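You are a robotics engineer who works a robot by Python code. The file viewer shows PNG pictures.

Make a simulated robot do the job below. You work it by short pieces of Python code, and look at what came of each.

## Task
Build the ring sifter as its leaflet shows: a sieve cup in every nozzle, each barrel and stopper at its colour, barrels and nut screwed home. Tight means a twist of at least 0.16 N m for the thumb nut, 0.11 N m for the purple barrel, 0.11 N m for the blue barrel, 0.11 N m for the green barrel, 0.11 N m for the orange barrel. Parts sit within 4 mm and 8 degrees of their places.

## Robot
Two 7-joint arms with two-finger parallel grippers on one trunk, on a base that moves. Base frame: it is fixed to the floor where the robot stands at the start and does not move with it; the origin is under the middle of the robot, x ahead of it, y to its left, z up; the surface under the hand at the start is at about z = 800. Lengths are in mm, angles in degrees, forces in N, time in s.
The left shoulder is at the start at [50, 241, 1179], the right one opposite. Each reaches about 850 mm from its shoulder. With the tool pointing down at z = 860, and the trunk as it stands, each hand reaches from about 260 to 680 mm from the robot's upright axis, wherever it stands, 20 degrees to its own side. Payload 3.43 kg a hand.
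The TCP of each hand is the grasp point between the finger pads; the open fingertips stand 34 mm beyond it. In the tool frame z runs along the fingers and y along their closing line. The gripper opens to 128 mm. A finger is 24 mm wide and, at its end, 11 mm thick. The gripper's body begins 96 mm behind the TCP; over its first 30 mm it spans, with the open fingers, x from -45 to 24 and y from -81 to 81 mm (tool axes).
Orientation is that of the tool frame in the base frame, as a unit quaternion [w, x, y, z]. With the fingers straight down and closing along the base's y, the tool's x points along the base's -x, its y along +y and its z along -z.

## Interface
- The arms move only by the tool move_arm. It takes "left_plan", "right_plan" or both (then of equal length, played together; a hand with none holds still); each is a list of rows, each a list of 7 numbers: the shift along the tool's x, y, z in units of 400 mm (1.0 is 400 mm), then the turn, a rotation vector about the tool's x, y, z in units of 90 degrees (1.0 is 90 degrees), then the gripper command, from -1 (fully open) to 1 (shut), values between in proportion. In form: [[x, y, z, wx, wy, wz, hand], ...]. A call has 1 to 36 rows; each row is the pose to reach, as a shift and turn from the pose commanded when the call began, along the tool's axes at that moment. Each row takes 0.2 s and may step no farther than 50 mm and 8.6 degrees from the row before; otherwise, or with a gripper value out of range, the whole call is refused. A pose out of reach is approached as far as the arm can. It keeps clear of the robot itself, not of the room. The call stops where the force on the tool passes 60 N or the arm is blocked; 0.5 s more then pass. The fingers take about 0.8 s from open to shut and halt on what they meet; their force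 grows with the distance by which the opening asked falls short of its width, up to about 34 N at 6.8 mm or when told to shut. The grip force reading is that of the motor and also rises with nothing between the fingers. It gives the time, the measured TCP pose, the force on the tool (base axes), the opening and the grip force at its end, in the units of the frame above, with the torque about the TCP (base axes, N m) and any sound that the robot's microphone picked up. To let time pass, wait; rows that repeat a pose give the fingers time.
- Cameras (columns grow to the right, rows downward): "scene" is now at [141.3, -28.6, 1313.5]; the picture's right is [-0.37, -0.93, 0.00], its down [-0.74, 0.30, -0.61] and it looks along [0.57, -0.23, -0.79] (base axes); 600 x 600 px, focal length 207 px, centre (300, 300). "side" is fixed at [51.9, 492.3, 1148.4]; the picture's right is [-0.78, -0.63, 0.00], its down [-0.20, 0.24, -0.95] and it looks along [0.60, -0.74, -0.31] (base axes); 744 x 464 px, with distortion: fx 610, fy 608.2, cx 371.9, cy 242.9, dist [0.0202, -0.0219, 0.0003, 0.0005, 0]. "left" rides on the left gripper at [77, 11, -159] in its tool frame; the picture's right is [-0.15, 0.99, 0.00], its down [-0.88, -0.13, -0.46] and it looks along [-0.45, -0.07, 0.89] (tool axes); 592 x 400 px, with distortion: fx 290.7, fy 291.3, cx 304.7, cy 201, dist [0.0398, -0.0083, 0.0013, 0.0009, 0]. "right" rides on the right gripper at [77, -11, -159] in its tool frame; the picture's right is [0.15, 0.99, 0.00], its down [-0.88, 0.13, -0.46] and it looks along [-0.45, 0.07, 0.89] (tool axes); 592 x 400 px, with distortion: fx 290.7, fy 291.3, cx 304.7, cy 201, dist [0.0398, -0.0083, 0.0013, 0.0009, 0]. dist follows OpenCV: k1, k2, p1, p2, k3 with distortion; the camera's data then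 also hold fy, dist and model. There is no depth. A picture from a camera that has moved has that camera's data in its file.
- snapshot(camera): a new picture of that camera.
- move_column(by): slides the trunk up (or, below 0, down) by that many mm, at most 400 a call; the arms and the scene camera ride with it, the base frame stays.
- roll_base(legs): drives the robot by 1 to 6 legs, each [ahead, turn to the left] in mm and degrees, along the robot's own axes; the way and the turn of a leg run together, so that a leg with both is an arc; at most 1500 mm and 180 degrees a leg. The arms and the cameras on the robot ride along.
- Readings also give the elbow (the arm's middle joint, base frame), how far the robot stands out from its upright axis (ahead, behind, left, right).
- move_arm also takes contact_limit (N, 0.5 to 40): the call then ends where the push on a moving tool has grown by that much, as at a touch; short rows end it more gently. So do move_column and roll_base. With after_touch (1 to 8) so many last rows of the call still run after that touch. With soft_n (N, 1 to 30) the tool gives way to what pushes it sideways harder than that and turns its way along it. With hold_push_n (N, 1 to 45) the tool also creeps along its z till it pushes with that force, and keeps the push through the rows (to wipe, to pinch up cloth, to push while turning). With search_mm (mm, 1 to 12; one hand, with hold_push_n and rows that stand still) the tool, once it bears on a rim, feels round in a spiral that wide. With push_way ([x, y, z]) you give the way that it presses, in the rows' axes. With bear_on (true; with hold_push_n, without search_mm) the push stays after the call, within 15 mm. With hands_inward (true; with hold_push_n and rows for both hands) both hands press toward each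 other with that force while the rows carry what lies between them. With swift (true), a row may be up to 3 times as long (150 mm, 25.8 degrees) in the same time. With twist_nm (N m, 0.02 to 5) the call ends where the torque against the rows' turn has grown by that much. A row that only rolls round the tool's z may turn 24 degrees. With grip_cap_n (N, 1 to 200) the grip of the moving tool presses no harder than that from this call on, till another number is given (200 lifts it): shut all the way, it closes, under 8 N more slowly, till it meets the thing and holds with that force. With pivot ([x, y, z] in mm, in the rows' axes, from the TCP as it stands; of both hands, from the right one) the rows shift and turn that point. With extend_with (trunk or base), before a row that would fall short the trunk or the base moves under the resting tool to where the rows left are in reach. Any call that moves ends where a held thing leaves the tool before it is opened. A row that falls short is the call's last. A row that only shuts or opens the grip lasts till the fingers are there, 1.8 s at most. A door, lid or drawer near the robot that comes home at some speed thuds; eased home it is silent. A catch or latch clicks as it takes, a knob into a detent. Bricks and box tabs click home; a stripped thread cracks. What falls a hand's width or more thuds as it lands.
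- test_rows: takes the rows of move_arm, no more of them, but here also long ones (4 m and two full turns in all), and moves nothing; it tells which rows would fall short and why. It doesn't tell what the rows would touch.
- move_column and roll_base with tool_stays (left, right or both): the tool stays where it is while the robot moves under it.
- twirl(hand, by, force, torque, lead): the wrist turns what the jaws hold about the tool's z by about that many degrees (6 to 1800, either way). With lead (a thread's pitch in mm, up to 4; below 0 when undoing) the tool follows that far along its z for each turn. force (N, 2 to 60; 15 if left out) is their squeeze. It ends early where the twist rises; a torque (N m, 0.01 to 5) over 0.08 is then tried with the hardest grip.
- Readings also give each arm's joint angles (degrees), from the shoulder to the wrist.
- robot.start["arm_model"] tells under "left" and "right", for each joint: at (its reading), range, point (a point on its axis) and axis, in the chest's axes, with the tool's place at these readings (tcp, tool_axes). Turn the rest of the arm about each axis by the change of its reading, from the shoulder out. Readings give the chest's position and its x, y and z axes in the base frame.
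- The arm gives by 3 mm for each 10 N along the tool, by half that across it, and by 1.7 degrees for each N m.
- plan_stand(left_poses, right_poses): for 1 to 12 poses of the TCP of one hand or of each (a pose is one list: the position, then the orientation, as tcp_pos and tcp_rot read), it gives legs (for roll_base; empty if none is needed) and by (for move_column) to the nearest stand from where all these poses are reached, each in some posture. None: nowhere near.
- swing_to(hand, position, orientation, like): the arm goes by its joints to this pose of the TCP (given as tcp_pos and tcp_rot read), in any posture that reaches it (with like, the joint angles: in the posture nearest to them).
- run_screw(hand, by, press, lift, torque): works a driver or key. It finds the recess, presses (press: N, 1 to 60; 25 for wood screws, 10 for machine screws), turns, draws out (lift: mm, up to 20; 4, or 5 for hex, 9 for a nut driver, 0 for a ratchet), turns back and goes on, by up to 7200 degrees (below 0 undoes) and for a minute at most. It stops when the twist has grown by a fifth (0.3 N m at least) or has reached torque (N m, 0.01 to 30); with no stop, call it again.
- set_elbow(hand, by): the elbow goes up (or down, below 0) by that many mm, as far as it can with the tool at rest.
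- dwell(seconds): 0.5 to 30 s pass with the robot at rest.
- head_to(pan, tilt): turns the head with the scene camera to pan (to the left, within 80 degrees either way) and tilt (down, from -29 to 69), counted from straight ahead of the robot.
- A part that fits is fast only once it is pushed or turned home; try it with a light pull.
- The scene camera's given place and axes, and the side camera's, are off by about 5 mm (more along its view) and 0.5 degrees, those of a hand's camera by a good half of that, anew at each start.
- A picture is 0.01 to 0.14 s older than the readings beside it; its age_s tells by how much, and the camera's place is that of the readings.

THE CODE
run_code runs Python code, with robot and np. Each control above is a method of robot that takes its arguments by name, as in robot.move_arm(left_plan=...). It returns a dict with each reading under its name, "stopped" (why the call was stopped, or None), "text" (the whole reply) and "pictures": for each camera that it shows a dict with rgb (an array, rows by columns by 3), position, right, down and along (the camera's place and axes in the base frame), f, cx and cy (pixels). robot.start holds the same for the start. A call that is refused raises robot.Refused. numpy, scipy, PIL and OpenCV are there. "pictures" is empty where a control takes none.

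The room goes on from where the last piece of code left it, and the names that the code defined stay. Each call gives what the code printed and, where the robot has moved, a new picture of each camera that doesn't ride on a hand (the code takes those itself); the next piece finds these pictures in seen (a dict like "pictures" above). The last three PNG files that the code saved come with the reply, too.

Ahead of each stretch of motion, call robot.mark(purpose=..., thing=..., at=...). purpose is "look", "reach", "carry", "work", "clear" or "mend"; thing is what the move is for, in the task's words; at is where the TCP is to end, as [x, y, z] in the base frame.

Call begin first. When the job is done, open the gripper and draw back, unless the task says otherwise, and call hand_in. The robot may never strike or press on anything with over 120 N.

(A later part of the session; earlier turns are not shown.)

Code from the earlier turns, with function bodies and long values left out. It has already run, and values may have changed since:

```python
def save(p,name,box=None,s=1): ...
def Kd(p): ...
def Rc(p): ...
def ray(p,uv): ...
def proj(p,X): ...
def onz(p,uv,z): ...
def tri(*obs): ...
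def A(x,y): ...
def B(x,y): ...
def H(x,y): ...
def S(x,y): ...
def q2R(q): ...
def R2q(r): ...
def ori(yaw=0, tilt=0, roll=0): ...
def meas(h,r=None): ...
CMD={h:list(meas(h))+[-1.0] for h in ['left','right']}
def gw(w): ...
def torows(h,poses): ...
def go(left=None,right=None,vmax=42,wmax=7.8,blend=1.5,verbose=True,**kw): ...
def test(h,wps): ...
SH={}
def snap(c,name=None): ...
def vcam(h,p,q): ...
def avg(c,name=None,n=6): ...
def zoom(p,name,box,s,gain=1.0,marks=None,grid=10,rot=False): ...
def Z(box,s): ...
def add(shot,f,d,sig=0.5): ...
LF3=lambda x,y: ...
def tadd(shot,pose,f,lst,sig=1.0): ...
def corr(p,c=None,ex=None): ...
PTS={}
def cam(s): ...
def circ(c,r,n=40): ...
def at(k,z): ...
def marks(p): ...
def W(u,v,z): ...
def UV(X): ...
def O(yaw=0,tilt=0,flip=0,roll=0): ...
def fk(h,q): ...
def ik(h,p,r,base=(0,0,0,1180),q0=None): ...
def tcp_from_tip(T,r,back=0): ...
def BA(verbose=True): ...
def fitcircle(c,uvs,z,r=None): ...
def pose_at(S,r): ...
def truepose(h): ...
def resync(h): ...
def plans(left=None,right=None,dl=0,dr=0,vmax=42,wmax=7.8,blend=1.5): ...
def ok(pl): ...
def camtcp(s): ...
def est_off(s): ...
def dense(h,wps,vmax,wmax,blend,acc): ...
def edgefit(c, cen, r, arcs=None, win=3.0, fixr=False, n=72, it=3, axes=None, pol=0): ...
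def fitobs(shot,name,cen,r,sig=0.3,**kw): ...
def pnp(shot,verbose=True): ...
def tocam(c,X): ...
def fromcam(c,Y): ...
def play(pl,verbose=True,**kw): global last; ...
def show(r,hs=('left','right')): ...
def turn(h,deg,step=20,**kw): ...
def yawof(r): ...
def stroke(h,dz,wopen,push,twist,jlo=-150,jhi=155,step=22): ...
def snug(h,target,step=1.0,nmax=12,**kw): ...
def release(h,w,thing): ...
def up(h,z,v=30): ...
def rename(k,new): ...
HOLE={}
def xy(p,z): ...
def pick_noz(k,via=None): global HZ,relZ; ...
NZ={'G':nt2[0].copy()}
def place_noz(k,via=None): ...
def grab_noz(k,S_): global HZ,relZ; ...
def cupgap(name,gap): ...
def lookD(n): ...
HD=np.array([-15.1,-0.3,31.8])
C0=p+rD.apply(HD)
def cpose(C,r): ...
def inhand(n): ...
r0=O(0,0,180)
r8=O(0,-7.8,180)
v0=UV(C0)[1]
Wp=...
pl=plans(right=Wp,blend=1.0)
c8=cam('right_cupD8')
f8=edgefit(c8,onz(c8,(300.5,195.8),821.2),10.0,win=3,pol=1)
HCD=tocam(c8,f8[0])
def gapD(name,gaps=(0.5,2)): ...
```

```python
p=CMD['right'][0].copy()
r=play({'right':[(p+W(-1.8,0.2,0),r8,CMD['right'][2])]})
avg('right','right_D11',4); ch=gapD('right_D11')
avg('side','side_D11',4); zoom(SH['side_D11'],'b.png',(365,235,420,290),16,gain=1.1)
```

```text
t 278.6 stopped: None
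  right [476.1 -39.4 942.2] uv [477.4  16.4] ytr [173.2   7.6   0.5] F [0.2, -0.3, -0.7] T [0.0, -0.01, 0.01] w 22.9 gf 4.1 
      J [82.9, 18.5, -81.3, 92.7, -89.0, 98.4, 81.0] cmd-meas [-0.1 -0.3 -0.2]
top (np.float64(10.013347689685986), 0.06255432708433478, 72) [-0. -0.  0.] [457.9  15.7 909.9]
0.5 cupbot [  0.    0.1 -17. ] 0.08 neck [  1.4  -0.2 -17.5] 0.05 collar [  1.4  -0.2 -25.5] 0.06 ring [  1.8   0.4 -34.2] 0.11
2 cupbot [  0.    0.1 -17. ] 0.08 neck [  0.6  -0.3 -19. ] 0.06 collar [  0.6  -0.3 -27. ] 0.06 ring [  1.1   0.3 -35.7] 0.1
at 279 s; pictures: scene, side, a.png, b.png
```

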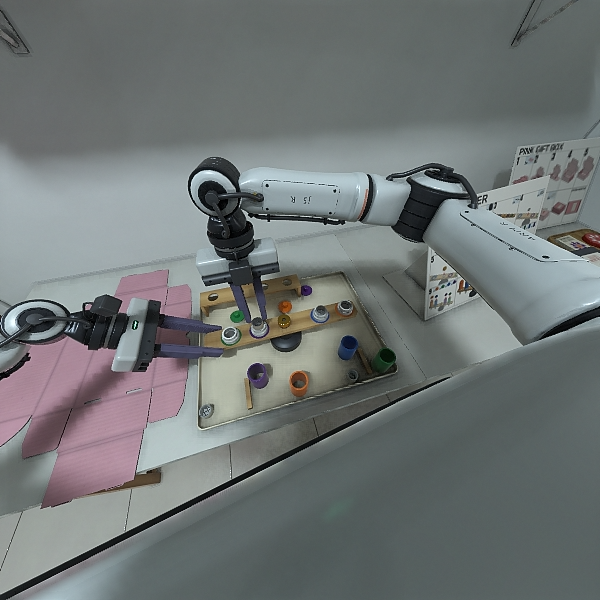

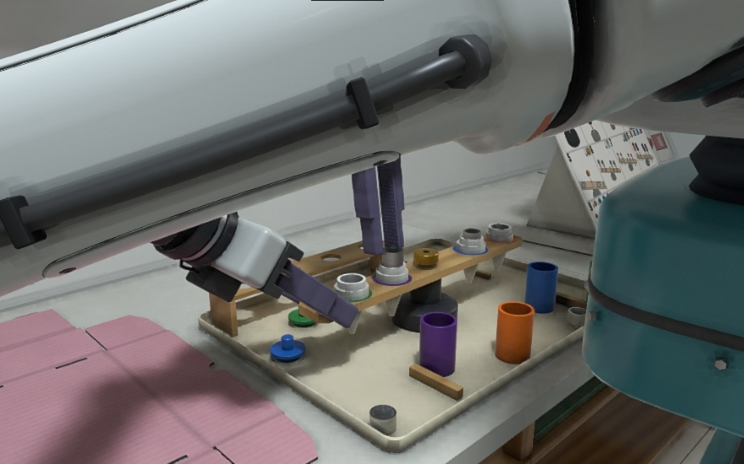

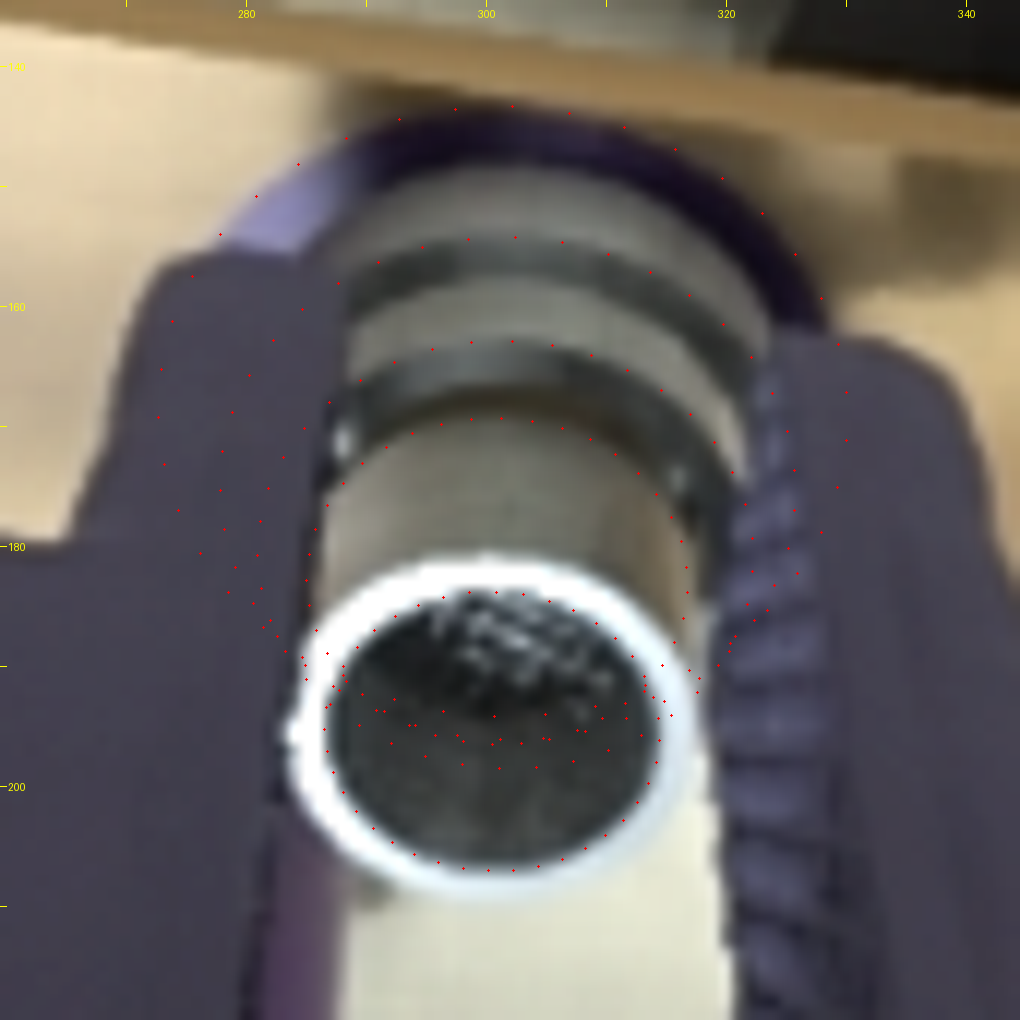

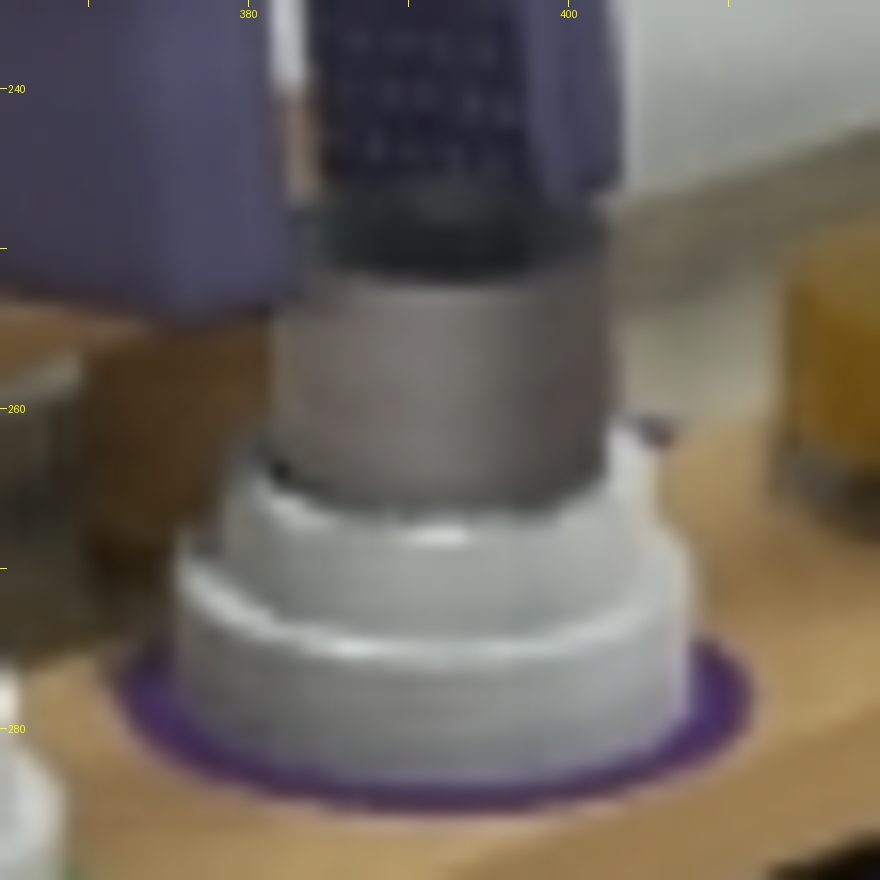

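```python
p=CMD['right'][0].copy(); g=CMD['right'][2]
rows=[(p+W(0.5,-0.25,-d),r8,g) for d in (1.2,2.4,3.6,5,7,9,11,12.5,13.5)]
r=play({'right':rows},contact_limit=2)
avg('right','right_D12',4); c=cam('right_D12'); zoom(c,'a.png',(260,135,345,220),12,gain=1.3)
avg('side','side_D12',4); zoom(SH['side_D12'],'b.png',(365,235,420,290),16,gain=1.1)
```

```text
t 280.8 stopped: stopped in row 8 (right hand): the force on the tool changed by as much as was asked; the commanded pose now lies on the row's line, as far along as the tool got
  right [476.9 -39.9 929.8] uv [478.3  16. ] ytr [173.2   7.6   0.5] F [-0.4, -0.4, 0.2] T [-0.03, 0.01, -0.03] w 22.9 gf 4.2 
      J [82.0, 18.5, -82.0, 92.5, -89.9, 97.5, 80.8] cmd-meas [-0.5 -0.1  0. ]
at 281 s; pictures: scene, side, a.png, b.png
```

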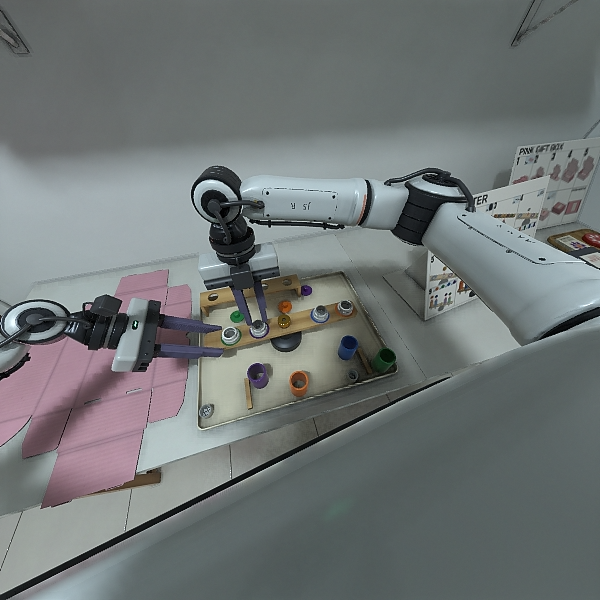

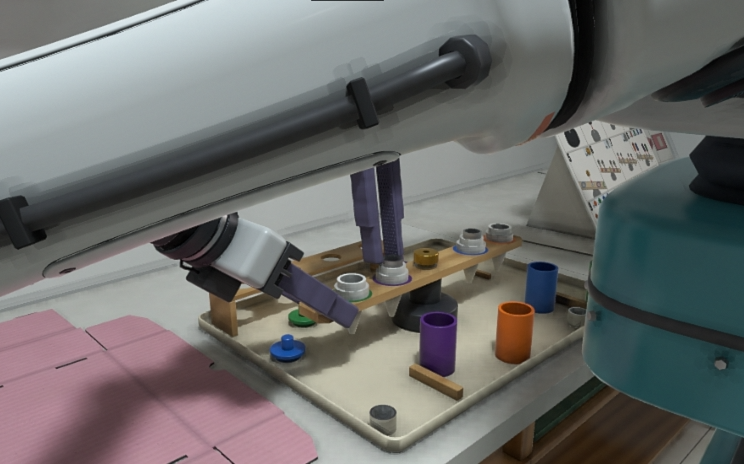

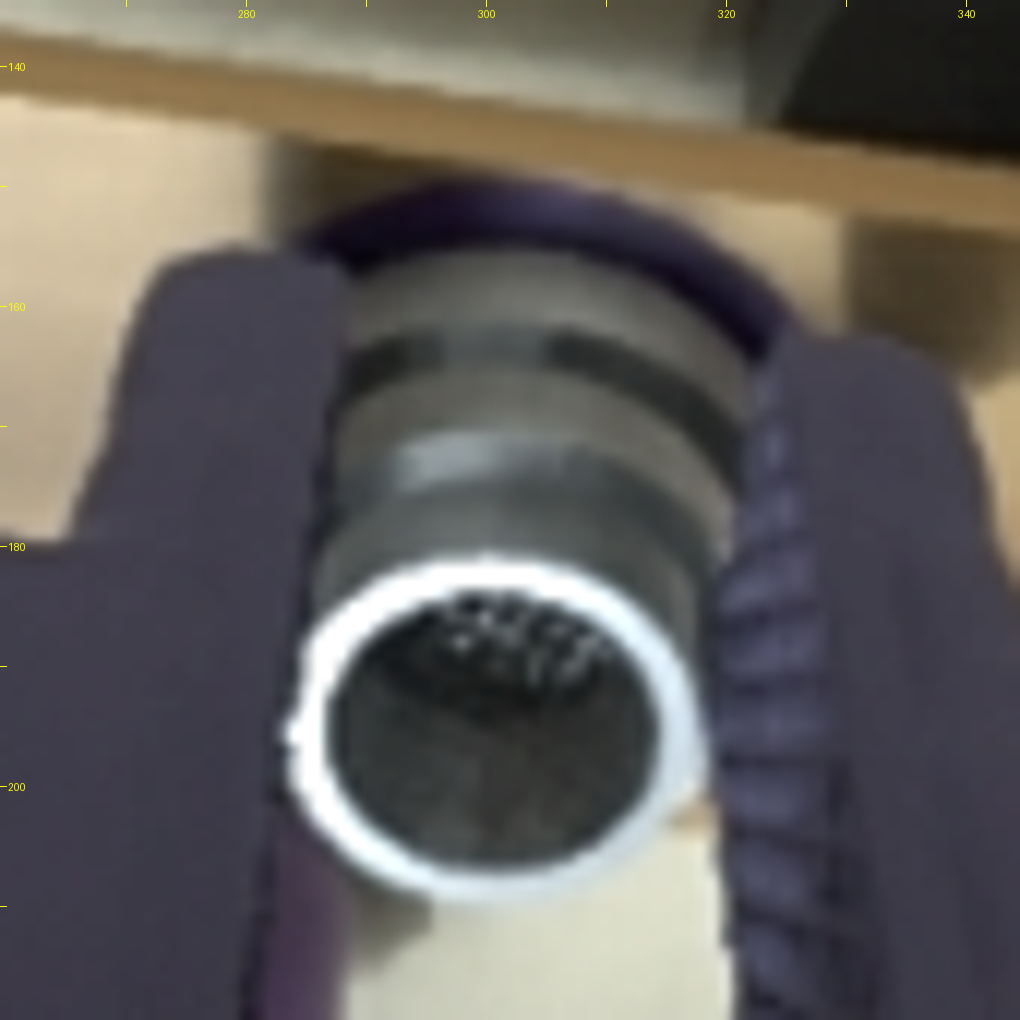

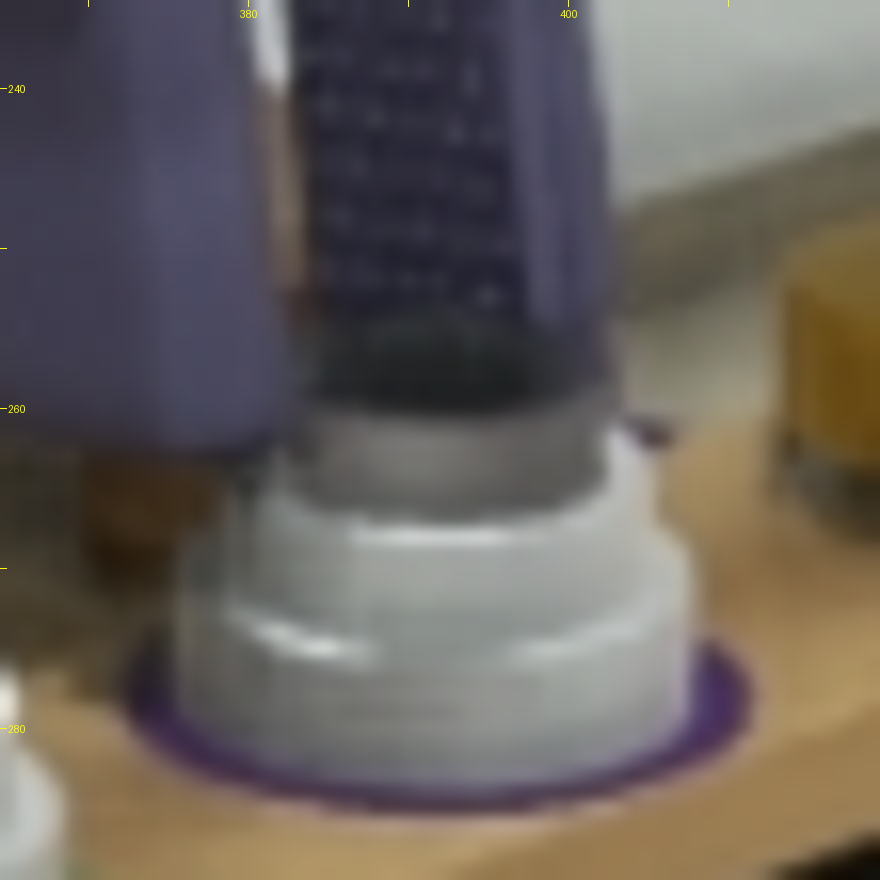

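```python
PTS['cupD_old']=PTS['cupD'].copy()
BK=np.array([55.,0,0])
rA=O(90,0,0); rB=O(0,0,180)
pL,qL,_=CMD['left']; pR,qR,_=CMD['right']
Lw=[(pL-qL.apply([0,0,42]),qL,gw(66),20),(W(420,172,945),O(90,-22,0),gw(45),35),(at('cupA',905)+BK,rA,gw(35),30)]
Rw=[(pR+[0,0,25],qR,gw(35),15),(W(420,-80,965),rB,gw(35),42),(at('cupB',920)+BK,rB,gw(35),35)]
sv={h:list(v) for h,v in CMD.items()}
CMD['left'][2]=gw(66); CMD['right'][2]=gw(35)
pl=plans(Lw,Rw); print({h:len(v) for h,v in pl.items()},ok(pl))
for h in sv: CMD[h]=sv[h]
for a,b in zip(pl['left'],pl['right']): print(UV(a[0]+a[1].apply([0,0,34])),UV(b[0]+b[1].apply([0,0,34])))
```

```text
{'left': 10, 'right': 10} True
[459.7 114.1 870.4] [473.2  15.9 901. ]
[459.6 128.2 882.2] [472.6  14.8 914.1]
[456.5 140.5 892.9] [462.3  -3.8 922.9]
[446.7 146.4 898.9] [443.1 -38.3 926.6]
[435.7 151.5 904.5] [423.7 -73.2 928.2]
[424.7 156.7 909.9] [ 407.3 -102.5  918.7]
[413.2 160.3 904.3] [ 392.  -129.4  904. ]
[401.4 162.4 889.2] [ 378.2 -153.8  890.7]
[390.5 164.3 875.8] [ 373.2 -162.5  886. ]
[386.5 165.  871. ] [ 373.2 -162.5  886. ]
at 281 s; pictures: scene, side
```

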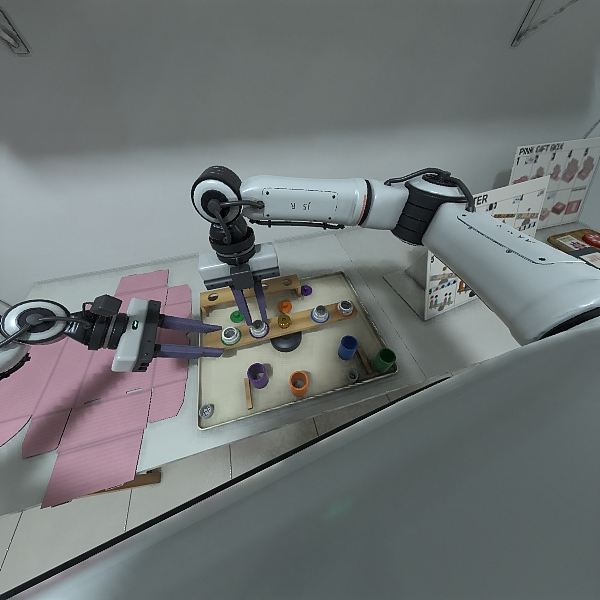

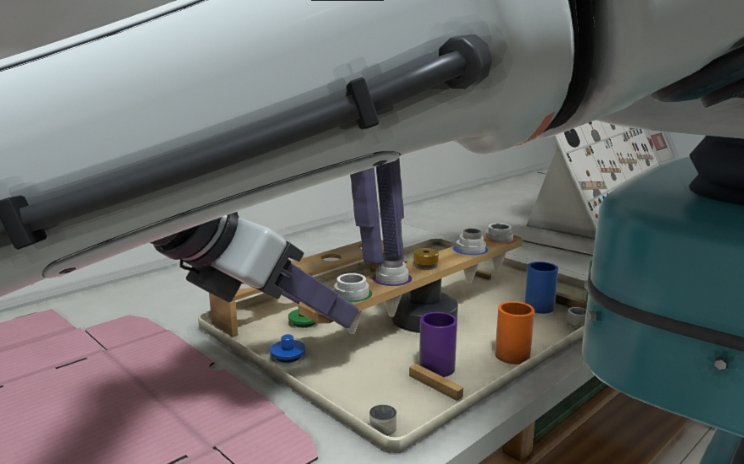

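```python
robot.mark(purpose='clear',thing='sieve cup',at=list(pR+[0,0,25]))
play({'left':[(pL,qL,gw(66))],'right':[(pR,qR,gw(35))]},verbose=False)
robot.mark(purpose='reach',thing='sieve cup',at=list(at('cupB',920)))
pl=plans(Lw,Rw); r=play(pl)
if not r['stopped']:
    last=robot.roll_base(legs=[[-55,0]]); show(last)
    print([l for l in last['text'].split('\n') if l.startswith(('robot x','trunk'))])
    resync('left'); resync('right')
    avg('left','left_cupA',4); avg('right','right_cupB',4)
    for n,k,fn in (('left_cupA','cupA','a.png'),('right_cupB','cupB','b.png')):
        c=cam(n); zoom(c,fn,(140,40,470,300),3.5,gain=1.2,marks=[proj(c,circ(PTS[k],12.15))])
```

```text
t 284.0 stopped: None
  left [402.9 119.7 905.7] uv [386.2 165.9] ytr [83.2  0.2 -0.1] F [0.2, 0.4, 1.0] T [0.01, 0.0, 0.02] w 35.2 gf 0.1 
      J [85.7, 37.6, -92.4, 123.5, -95.6, 88.1, -10.7] cmd-meas [ 0.2 -0.9 -0.7]
  right [ 351.5 -203.2  921.5] uv [ 372.8 -160.8] ytr [173.2  -0.1   0.2] F [-0.1, 0.2, -0.8] T [-0.01, -0.02, 0.01] w 35.2 gf 0.0 
      J [76.7, 58.4, -80.3, 139.3, -95.9, 94.4, 86.8] cmd-meas [ 0.2 -1.7 -1.5]
t 285.2 stopped: None
  left [347.5 118.7 906.2] uv [331.3 158.4] ytr [83.2  0.1 -0.1] F [-0.4, 0.0, -0.7] T [-0.03, -0.01, 0.01] w 35.2 gf 0.0 
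      J [85.7, 37.7, -92.3, 123.5, -95.6, 88.0, -10.8] cmd-meas [55.6  0.1 -1.2]
  right [ 298.1 -204.4  921.8] uv [ 319.9 -168.2] ytr [173.2  -0.2   0.2] F [0.3, -0.3, 0.0] T [-0.01, -0.02, 0.03] w 35.2 gf 0.1 
      J [76.7, 58.4, -80.3, 139.2, -95.9, 94.4, 86.9] cmd-meas [53.6 -0.5 -1.8]
['trunk travel left (down, up): [-347.0, 54.0]', 'robot x, y, heading: [0.6, 0.5, 0.0]']
at 285 s; pictures: scene, side, a.png, b.png
```

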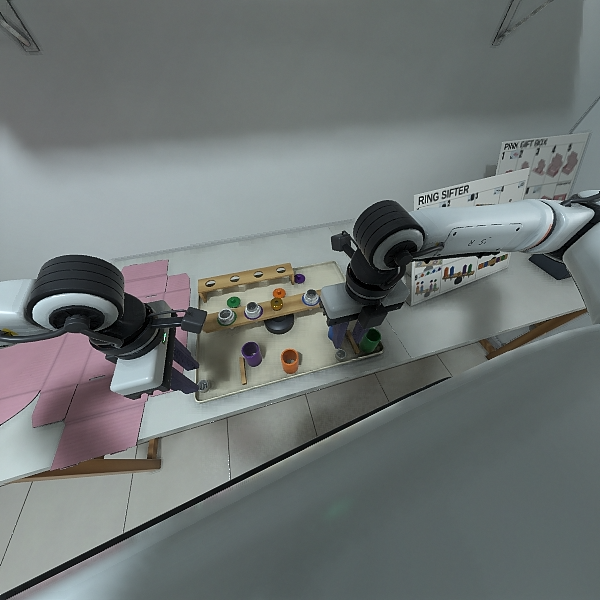

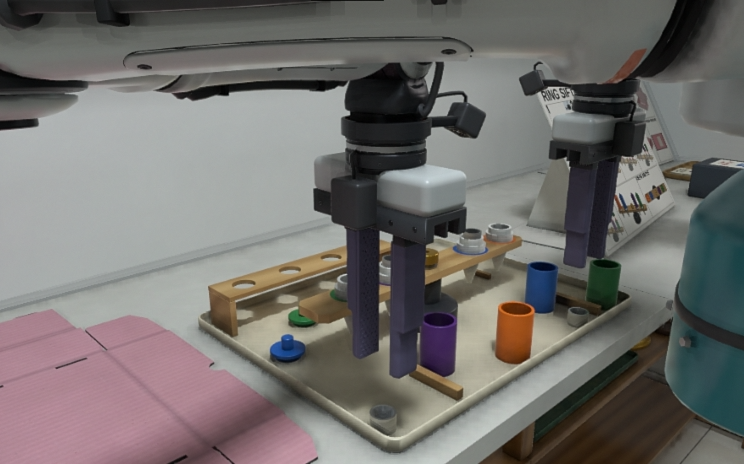

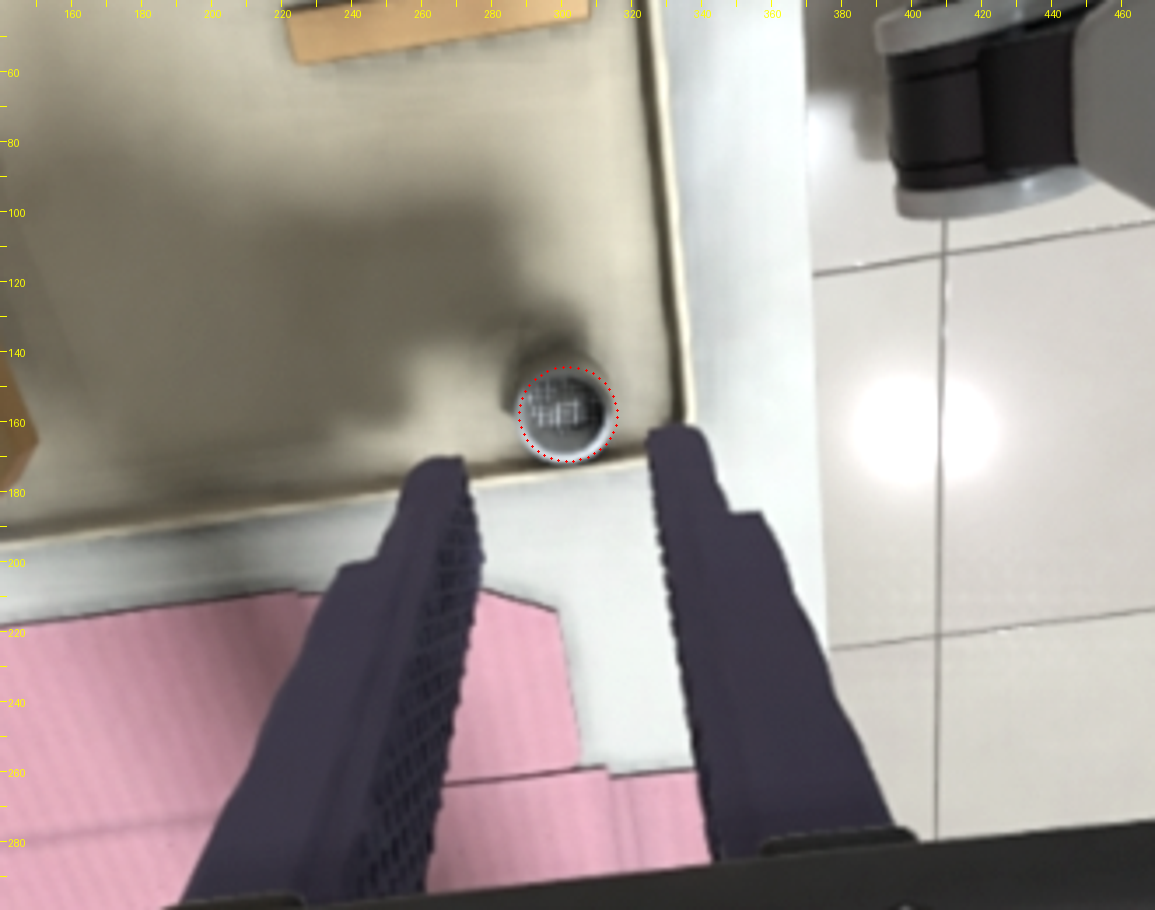

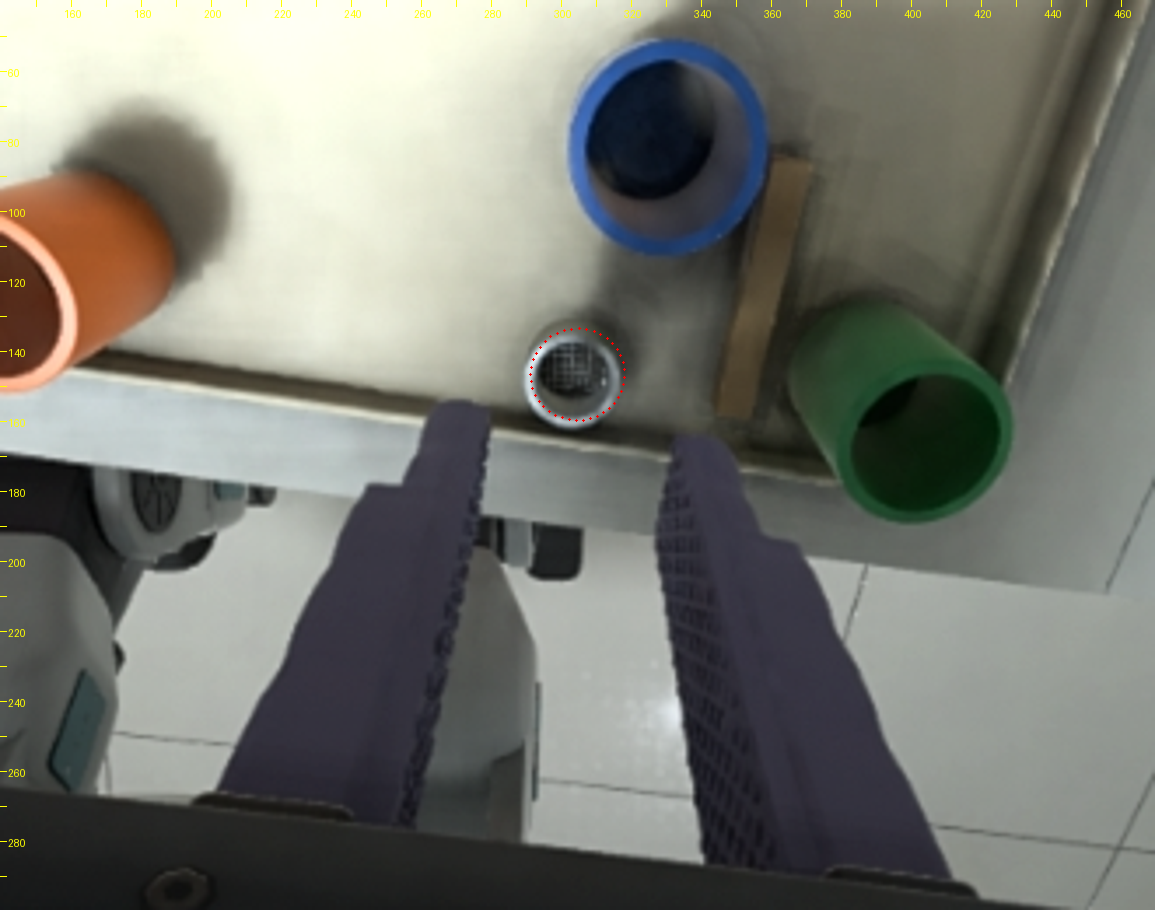

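```python
cL=cam('left_cupA'); cR=cam('right_cupB')
fA=edgefit(cL,onz(cL,(300.5,158),821.2),10.0,win=2.5,pol=1); fB=edgefit(cR,onz(cR,(303,148),821.2),10.0,win=2.5,pol=1)
print(UV(fA[0]),fA[1:],UV(fB[0]),fB[1:])
zoom(cL,'a.png',(270,125,345,190),12,gain=1.2,marks=[proj(cL,circ(fA[0],fA[1]))])
zoom(cR,'b.png',(270,115,345,180),12,gain=1.2,marks=[proj(cR,circ(fB[0],fB[1]))])
mk=[]
for k in ('blue','green','orange'):
    fo=edgefit(cR,PTS[k],19.4,win=4); fi=edgefit(cR,fo[0],16.2,win=2); print(k,UV(fo[0]),fo[1:],UV(fi[0]),fi[1:]); mk+=[proj(cR,circ(fo[0],fo[1])),proj(cR,circ(fi[0],fi[1]))]
zoom(cR,'c.png',(100,30,450,210),3.6,gain=1.2,marks=mk)
print(est_off('left_cupA'),est_off('right_cupB'),CMD['left'][0]-camtcp('left_cupA'),CMD['right'][0]-camtcp('right_cupB'))
print((CMD['left'][1]*rA.inv()).as_rotvec(degrees=True),(CMD['right'][1]*rB.inv()).as_rotvec(degrees=True))
```

```text
[332.9 158.5 821.2] (np.float64(10.025754463244132), 0.06704420540162583, 61) [ 317.  -167.8  821.2] (np.float64(10.006894054543645), 0.07307753060227637, 72)
blue [ 377.4 -177.9  861.7] (np.float64(19.539275719220704), 0.06052168778693284, 72) [ 377.5 -177.9  861.7] (np.float64(16.28097980729208), 0.042087338900755264, 71)
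green [ 326.2 -246.3  861.4] (np.float64(19.520679961498526), 0.056710865568014406, 69) [ 326.  -246.6  861.4] (np.float64(16.28372563471429), 0.0674451690454286, 72)
orange [328.  -42.9 861.5] (np.float64(17.821421918639455), 0.16850846868623742, 56) [327.2 -41.3 861.5] (np.float64(16.217586991660607), 0.026408395970950342, 72)
[-0.1  0.1 -0.1] [ 0.  -0.1 -0.1] [-0.3  0.4 -0.4] [ 0.2 -0.3 -0.6]
[ 0.1 -0.1 -0.1] [-0.2 -0.2 -0.1]
at 285 s; pictures: a.png, b.png, c.png
```

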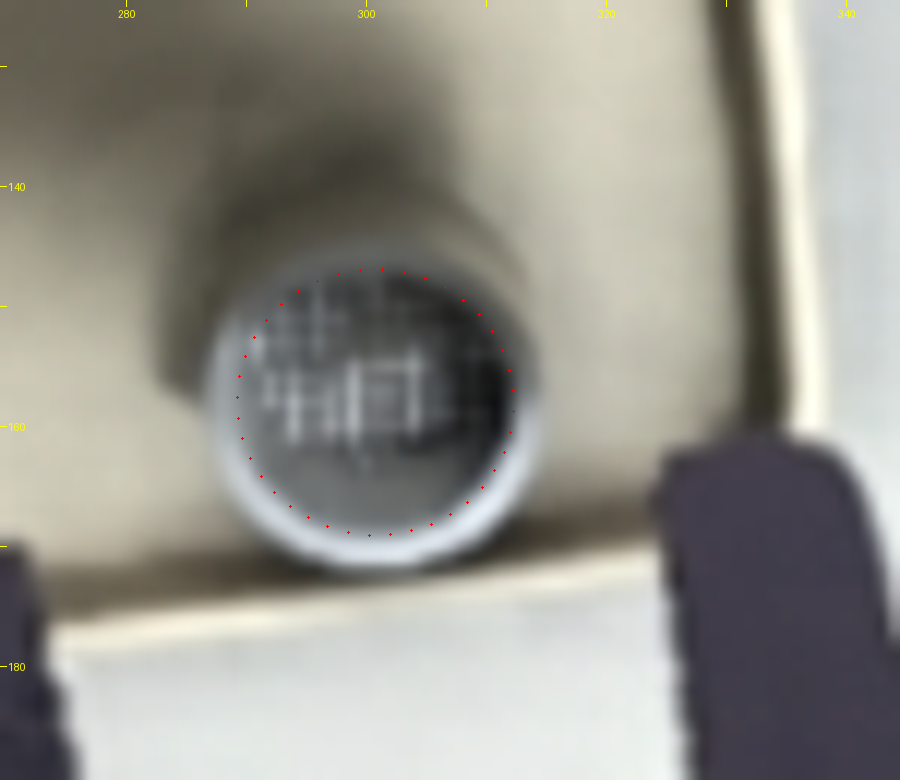

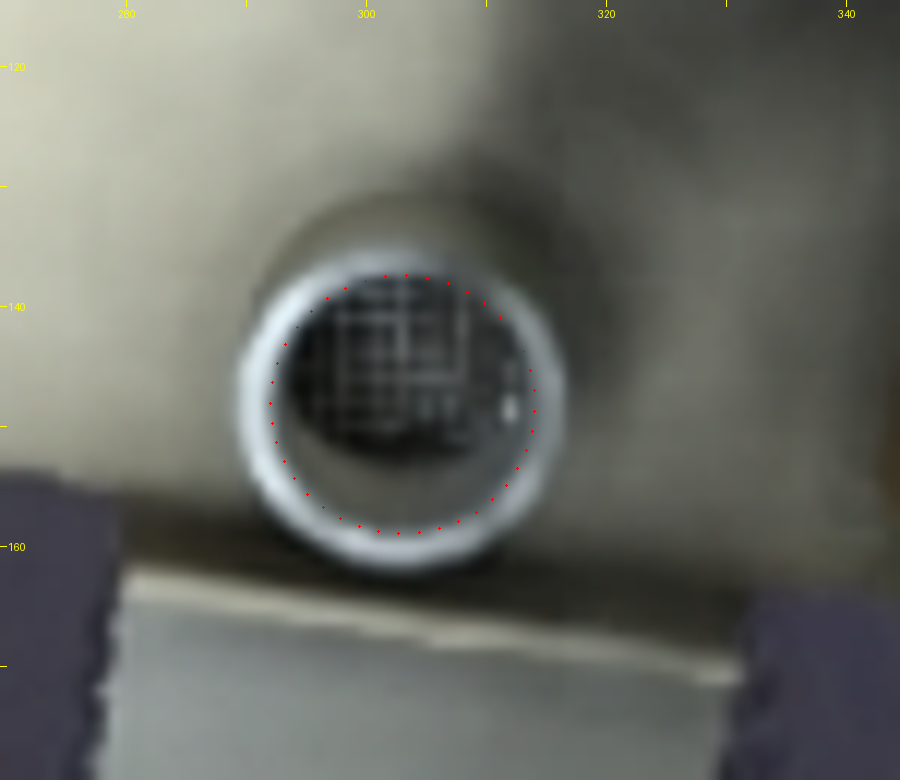

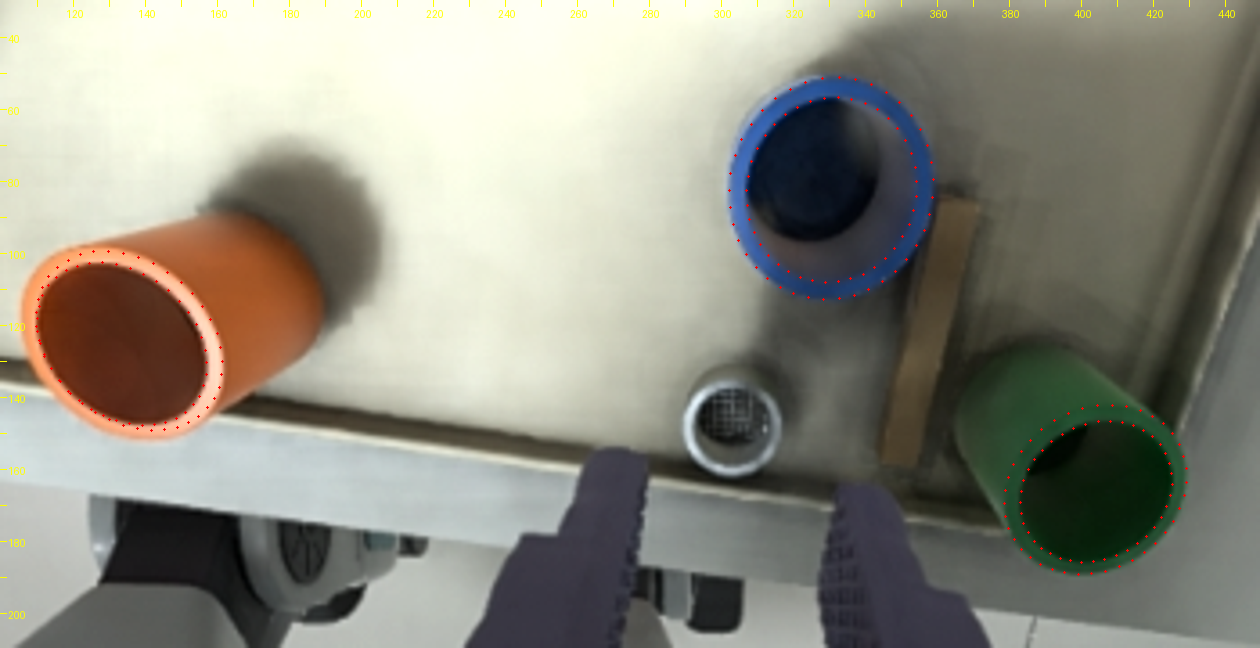

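```python
tA=xy(fA[0],849.6); tB=xy(fB[0],849.6)
robot.mark(purpose='reach',thing='sieve cup',at=list(tB))
pl=plans([(tA+[0,0,12],rA,gw(32),25),(tA,rA,gw(32),8)],[(tB+[0,0,12],rB,gw(34),30),(tB,rB,gw(34),8)])
if ok(pl):
    r=play(pl)
    if not r['stopped']:
        r=play({'left':[(tA,rA,1.0)],'right':[(tB,rB,1.0)]},grip_cap_n=10)
        avg('left','left_A2',4); avg('right','right_B2',4)
        cL=cam('left_A2'); cR=cam('right_B2')
        fA2=edgefit(cL,xy(camtcp('left_A2'),821.2),10.0,win=3,pol=1); fB2=edgefit(cR,xy(camtcp('right_B2'),821.2),10.0,win=3,pol=1)
        print(fA2[1:],fA2[0]-camtcp('left_A2'),fB2[1:],fB2[0]-camtcp('right_B2'))
        zoom(cL,'a.png',(260,140,350,225),10,gain=1.2,marks=[proj(cL,circ(fA2[0],fA2[1]))])
        zoom(cR,'b.png',(260,140,350,225),10,gain=1.2,marks=[proj(cR,circ(fB2[0],fB2[1]))])
```

```text
t 286.7 stopped: None
  left [348.9 118.5 848.3] uv [332.7 158.4] ytr [83.2  0.1 -0.1] F [-0.1, 0.2, 0.3] T [-0.01, 0.0, -0.03] w 32.4 gf 0.0 
      J [79.5, 37.2, -97.0, 120.9, -104.2, 83.3, -11.6] cmd-meas [0.2 0.1 1.3]
  right [ 295.  -204.5  849.1] uv [ 316.8 -168.7] ytr [173.3   0.1   0. ] F [-0.7, 0.1, 0.3] T [-0.01, 0.02, 0.0] w 35.2 gf 0.0 
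      J [66.8, 57.9, -87.1, 136.5, -110.5, 87.5, 85.4] cmd-meas [0.2 0.9 0.5]
t 288.1 stopped: None
  left [348.9 118.6 848.5] uv [332.7 158.5] ytr [83.2  0.1 -0.1] F [-0.6, 0.4, -0.3] T [-0.03, -0.01, 0.01] w 23.0 gf 8.6 
      J [79.5, 37.2, -97.0, 120.9, -104.1, 83.3, -11.6] cmd-meas [ 0.2 -0.   1.1]
  right [ 294.9 -204.5  849.1] uv [ 316.7 -168.7] ytr [173.3   0.1   0. ] F [-0.1, 0.4, 0.2] T [-0.03, -0.02, -0.01] w 23.6 gf 9.3 
      J [66.8, 58.0, -87.1, 136.5, -110.5, 87.5, 85.5] cmd-meas [0.3 0.9 0.5]
(np.float64(9.99821511290286), 0.11843367630084638, 57) [  0.4   0.5 -27.5] (np.float64(10.095720759215384), 0.07372546850596784, 57) [  1.8  -0.7 -28. ]
at 288 s; pictures: scene, side, a.png, b.png
```

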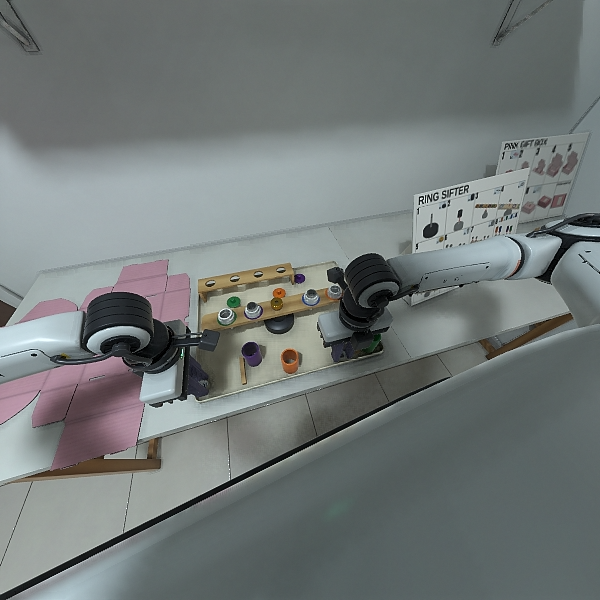

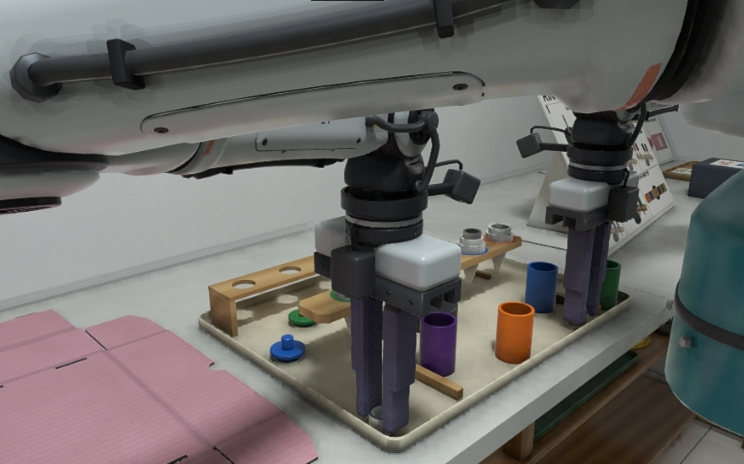

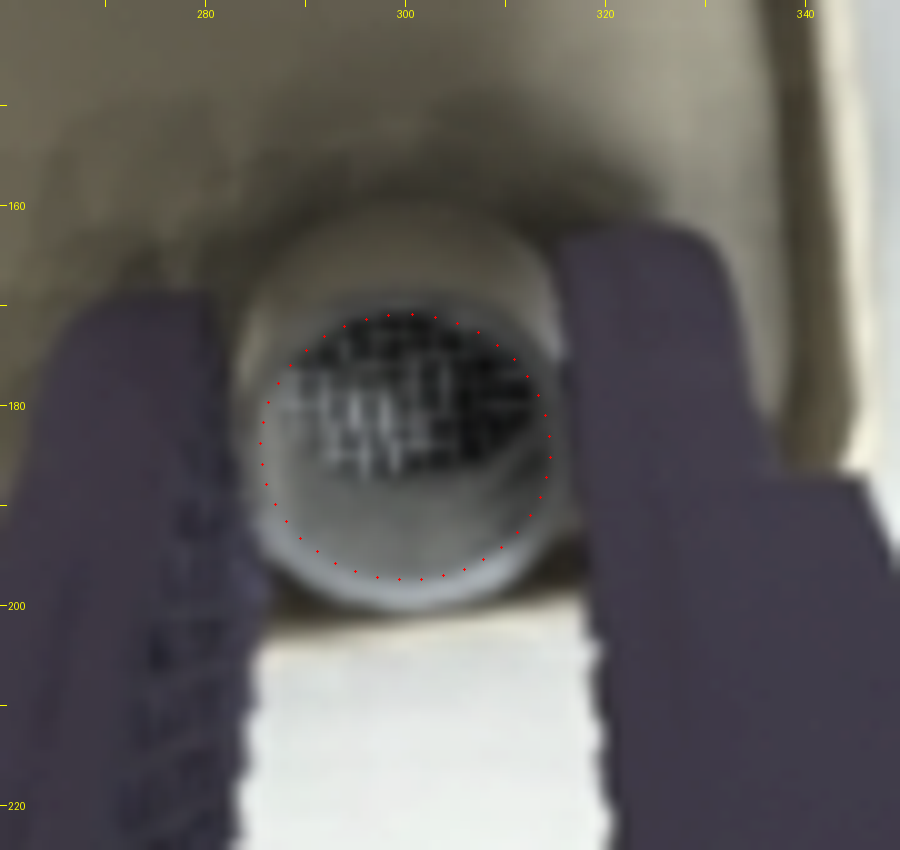

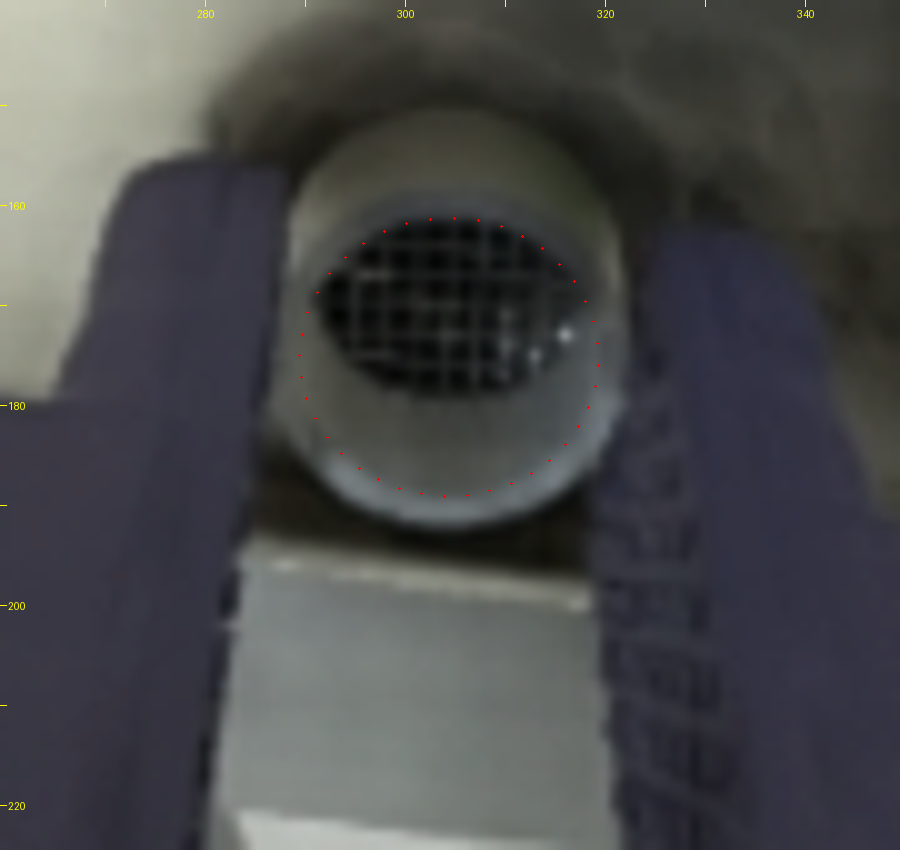

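```python
HCA=tocam(cL,fA2[0]); HCB=tocam(cR,fB2[0])
gA=xy(HOLE['hG'],940.5)-[0.4,0.5,0]; gB=xy((HOLE['hO']+NZ['O'])/2,941)-[1.5,-0.5,0]
robot.mark(purpose='carry',thing='sieve cup',at=list(gB))
Lw=[(xy(tA,900),rA,None,25),(xy(0.45*tA+0.55*gA,955),rA,None,35),(gA+[0,0,10],rA,None,25),(gA,rA,None,6)]
Rw=[(xy(tB,930),rB,None,30),(xy(0.5*tB+0.5*gB,957),rB,None,35),(gB+[0,0,10],rB,None,25),(gB,rB,None,6)]
pl=plans(Lw,Rw)
def gapX(name,HCx,fn,gaps=(1.5,3.5)):
    c=cam(name); ch=fromcam(c,HCx)
    ft=edgefit(c,ch,10.0,win=1.5,pol=1); print(name,'top',np.round(ft[1:],2),UV(ft[0]-ch),UV(ch))
    ch=ft[0]
    for gap in gaps:
        cb=edgefit(c,ch-[0,0,17],12.15,win=1.5,arcs=[(215,330)],fixr=True)
        nk=edgefit(c,ch-[0,0,17+gap],15.9,win=2,arcs=[(215,330)],fixr=True)
        rg=edgefit(c,ch-[0,0,33.7+gap],23.4,win=2.5,arcs=[(200,340)],fixr=True)
        print(gap,'cupbot',UV(cb[0]-ch),round(cb[2],2),'neck',UV(nk[0]-ch),round(nk[2],2),'ring',UV(rg[0]-ch),round(rg[2],2))
    zoom(c,fn,(255,115,355,210),10,gain=1.1,marks=[proj(c,circ(x[0],x[1])) for x in (ft,cb,nk,rg)])
    return ch
if ok(pl):
    r=play(pl)
    avg('left','left_A3',4); avg('right','right_B3',4); avg('side','side_AB3',4)
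    gapX('left_A3',HCA,'a.png'); gapX('right_B3',HCB,'b.png')
    zoom(SH['side_AB3'],'c.png',(325,205,525,305),7,gain=1.1)
```

```text
t 290.8 stopped: None
  left [466.6  26.6 940.5] uv [460.3  80.9] ytr [83.2  0.2 -0.1] F [0.1, -0.8, -1.4] T [0.01, 0.01, -0.04] w 23.0 gf 8.5 
      J [88.6, 15.4, -88.5, 87.5, -91.5, 91.3, -24.8] cmd-meas [-0.3  0.1  0. ]
  right [ 432.9 -252.9  940.7] uv [ 459.4 -200.7] ytr [173.3   0.2   0. ] F [0.6, 0.0, -0.6] T [0.01, 0.01, -0.01] w 23.6 gf 8.3 
      J [78.9, 54.5, -76.5, 109.7, -94.5, 96.5, 60.9] cmd-meas [1.1 1.9 0.3]
left_A3 top [10.   0.1 38. ] [-0.   0.1  0. ] [460.4  80.2 912.5]
1.5 cupbot [ -0.4  -0.3 -17. ] 0.07 neck [ -0.5   1.5 -18.5] 0.01 ring [ -0.    1.4 -35.2] 0.0
3.5 cupbot [ -0.4  -0.3 -17. ] 0.07 neck [ -0.8  -0.6 -20.5] 0.07 ring [  0.1   1.9 -37.2] 0.01
right_B3 top [10.1  0.1 53. ] [-0.1  0.   0. ] [ 460.8 -200.1  913.4]
1.5 cupbot [  0.1  -0.1 -17. ] 0.01 neck [ -0.4   1.9 -18.5] 0.07 ring [  0.7   2.1 -35.2] 0.14
3.5 cupbot [  0.1  -0.1 -17. ] 0.01 neck [ -1.    1.8 -20.5] 0.06 ring [ -0.2   2.5 -37.2] 0.08
at 291 s; pictures: scene, side, a.png, b.png, c.png
```

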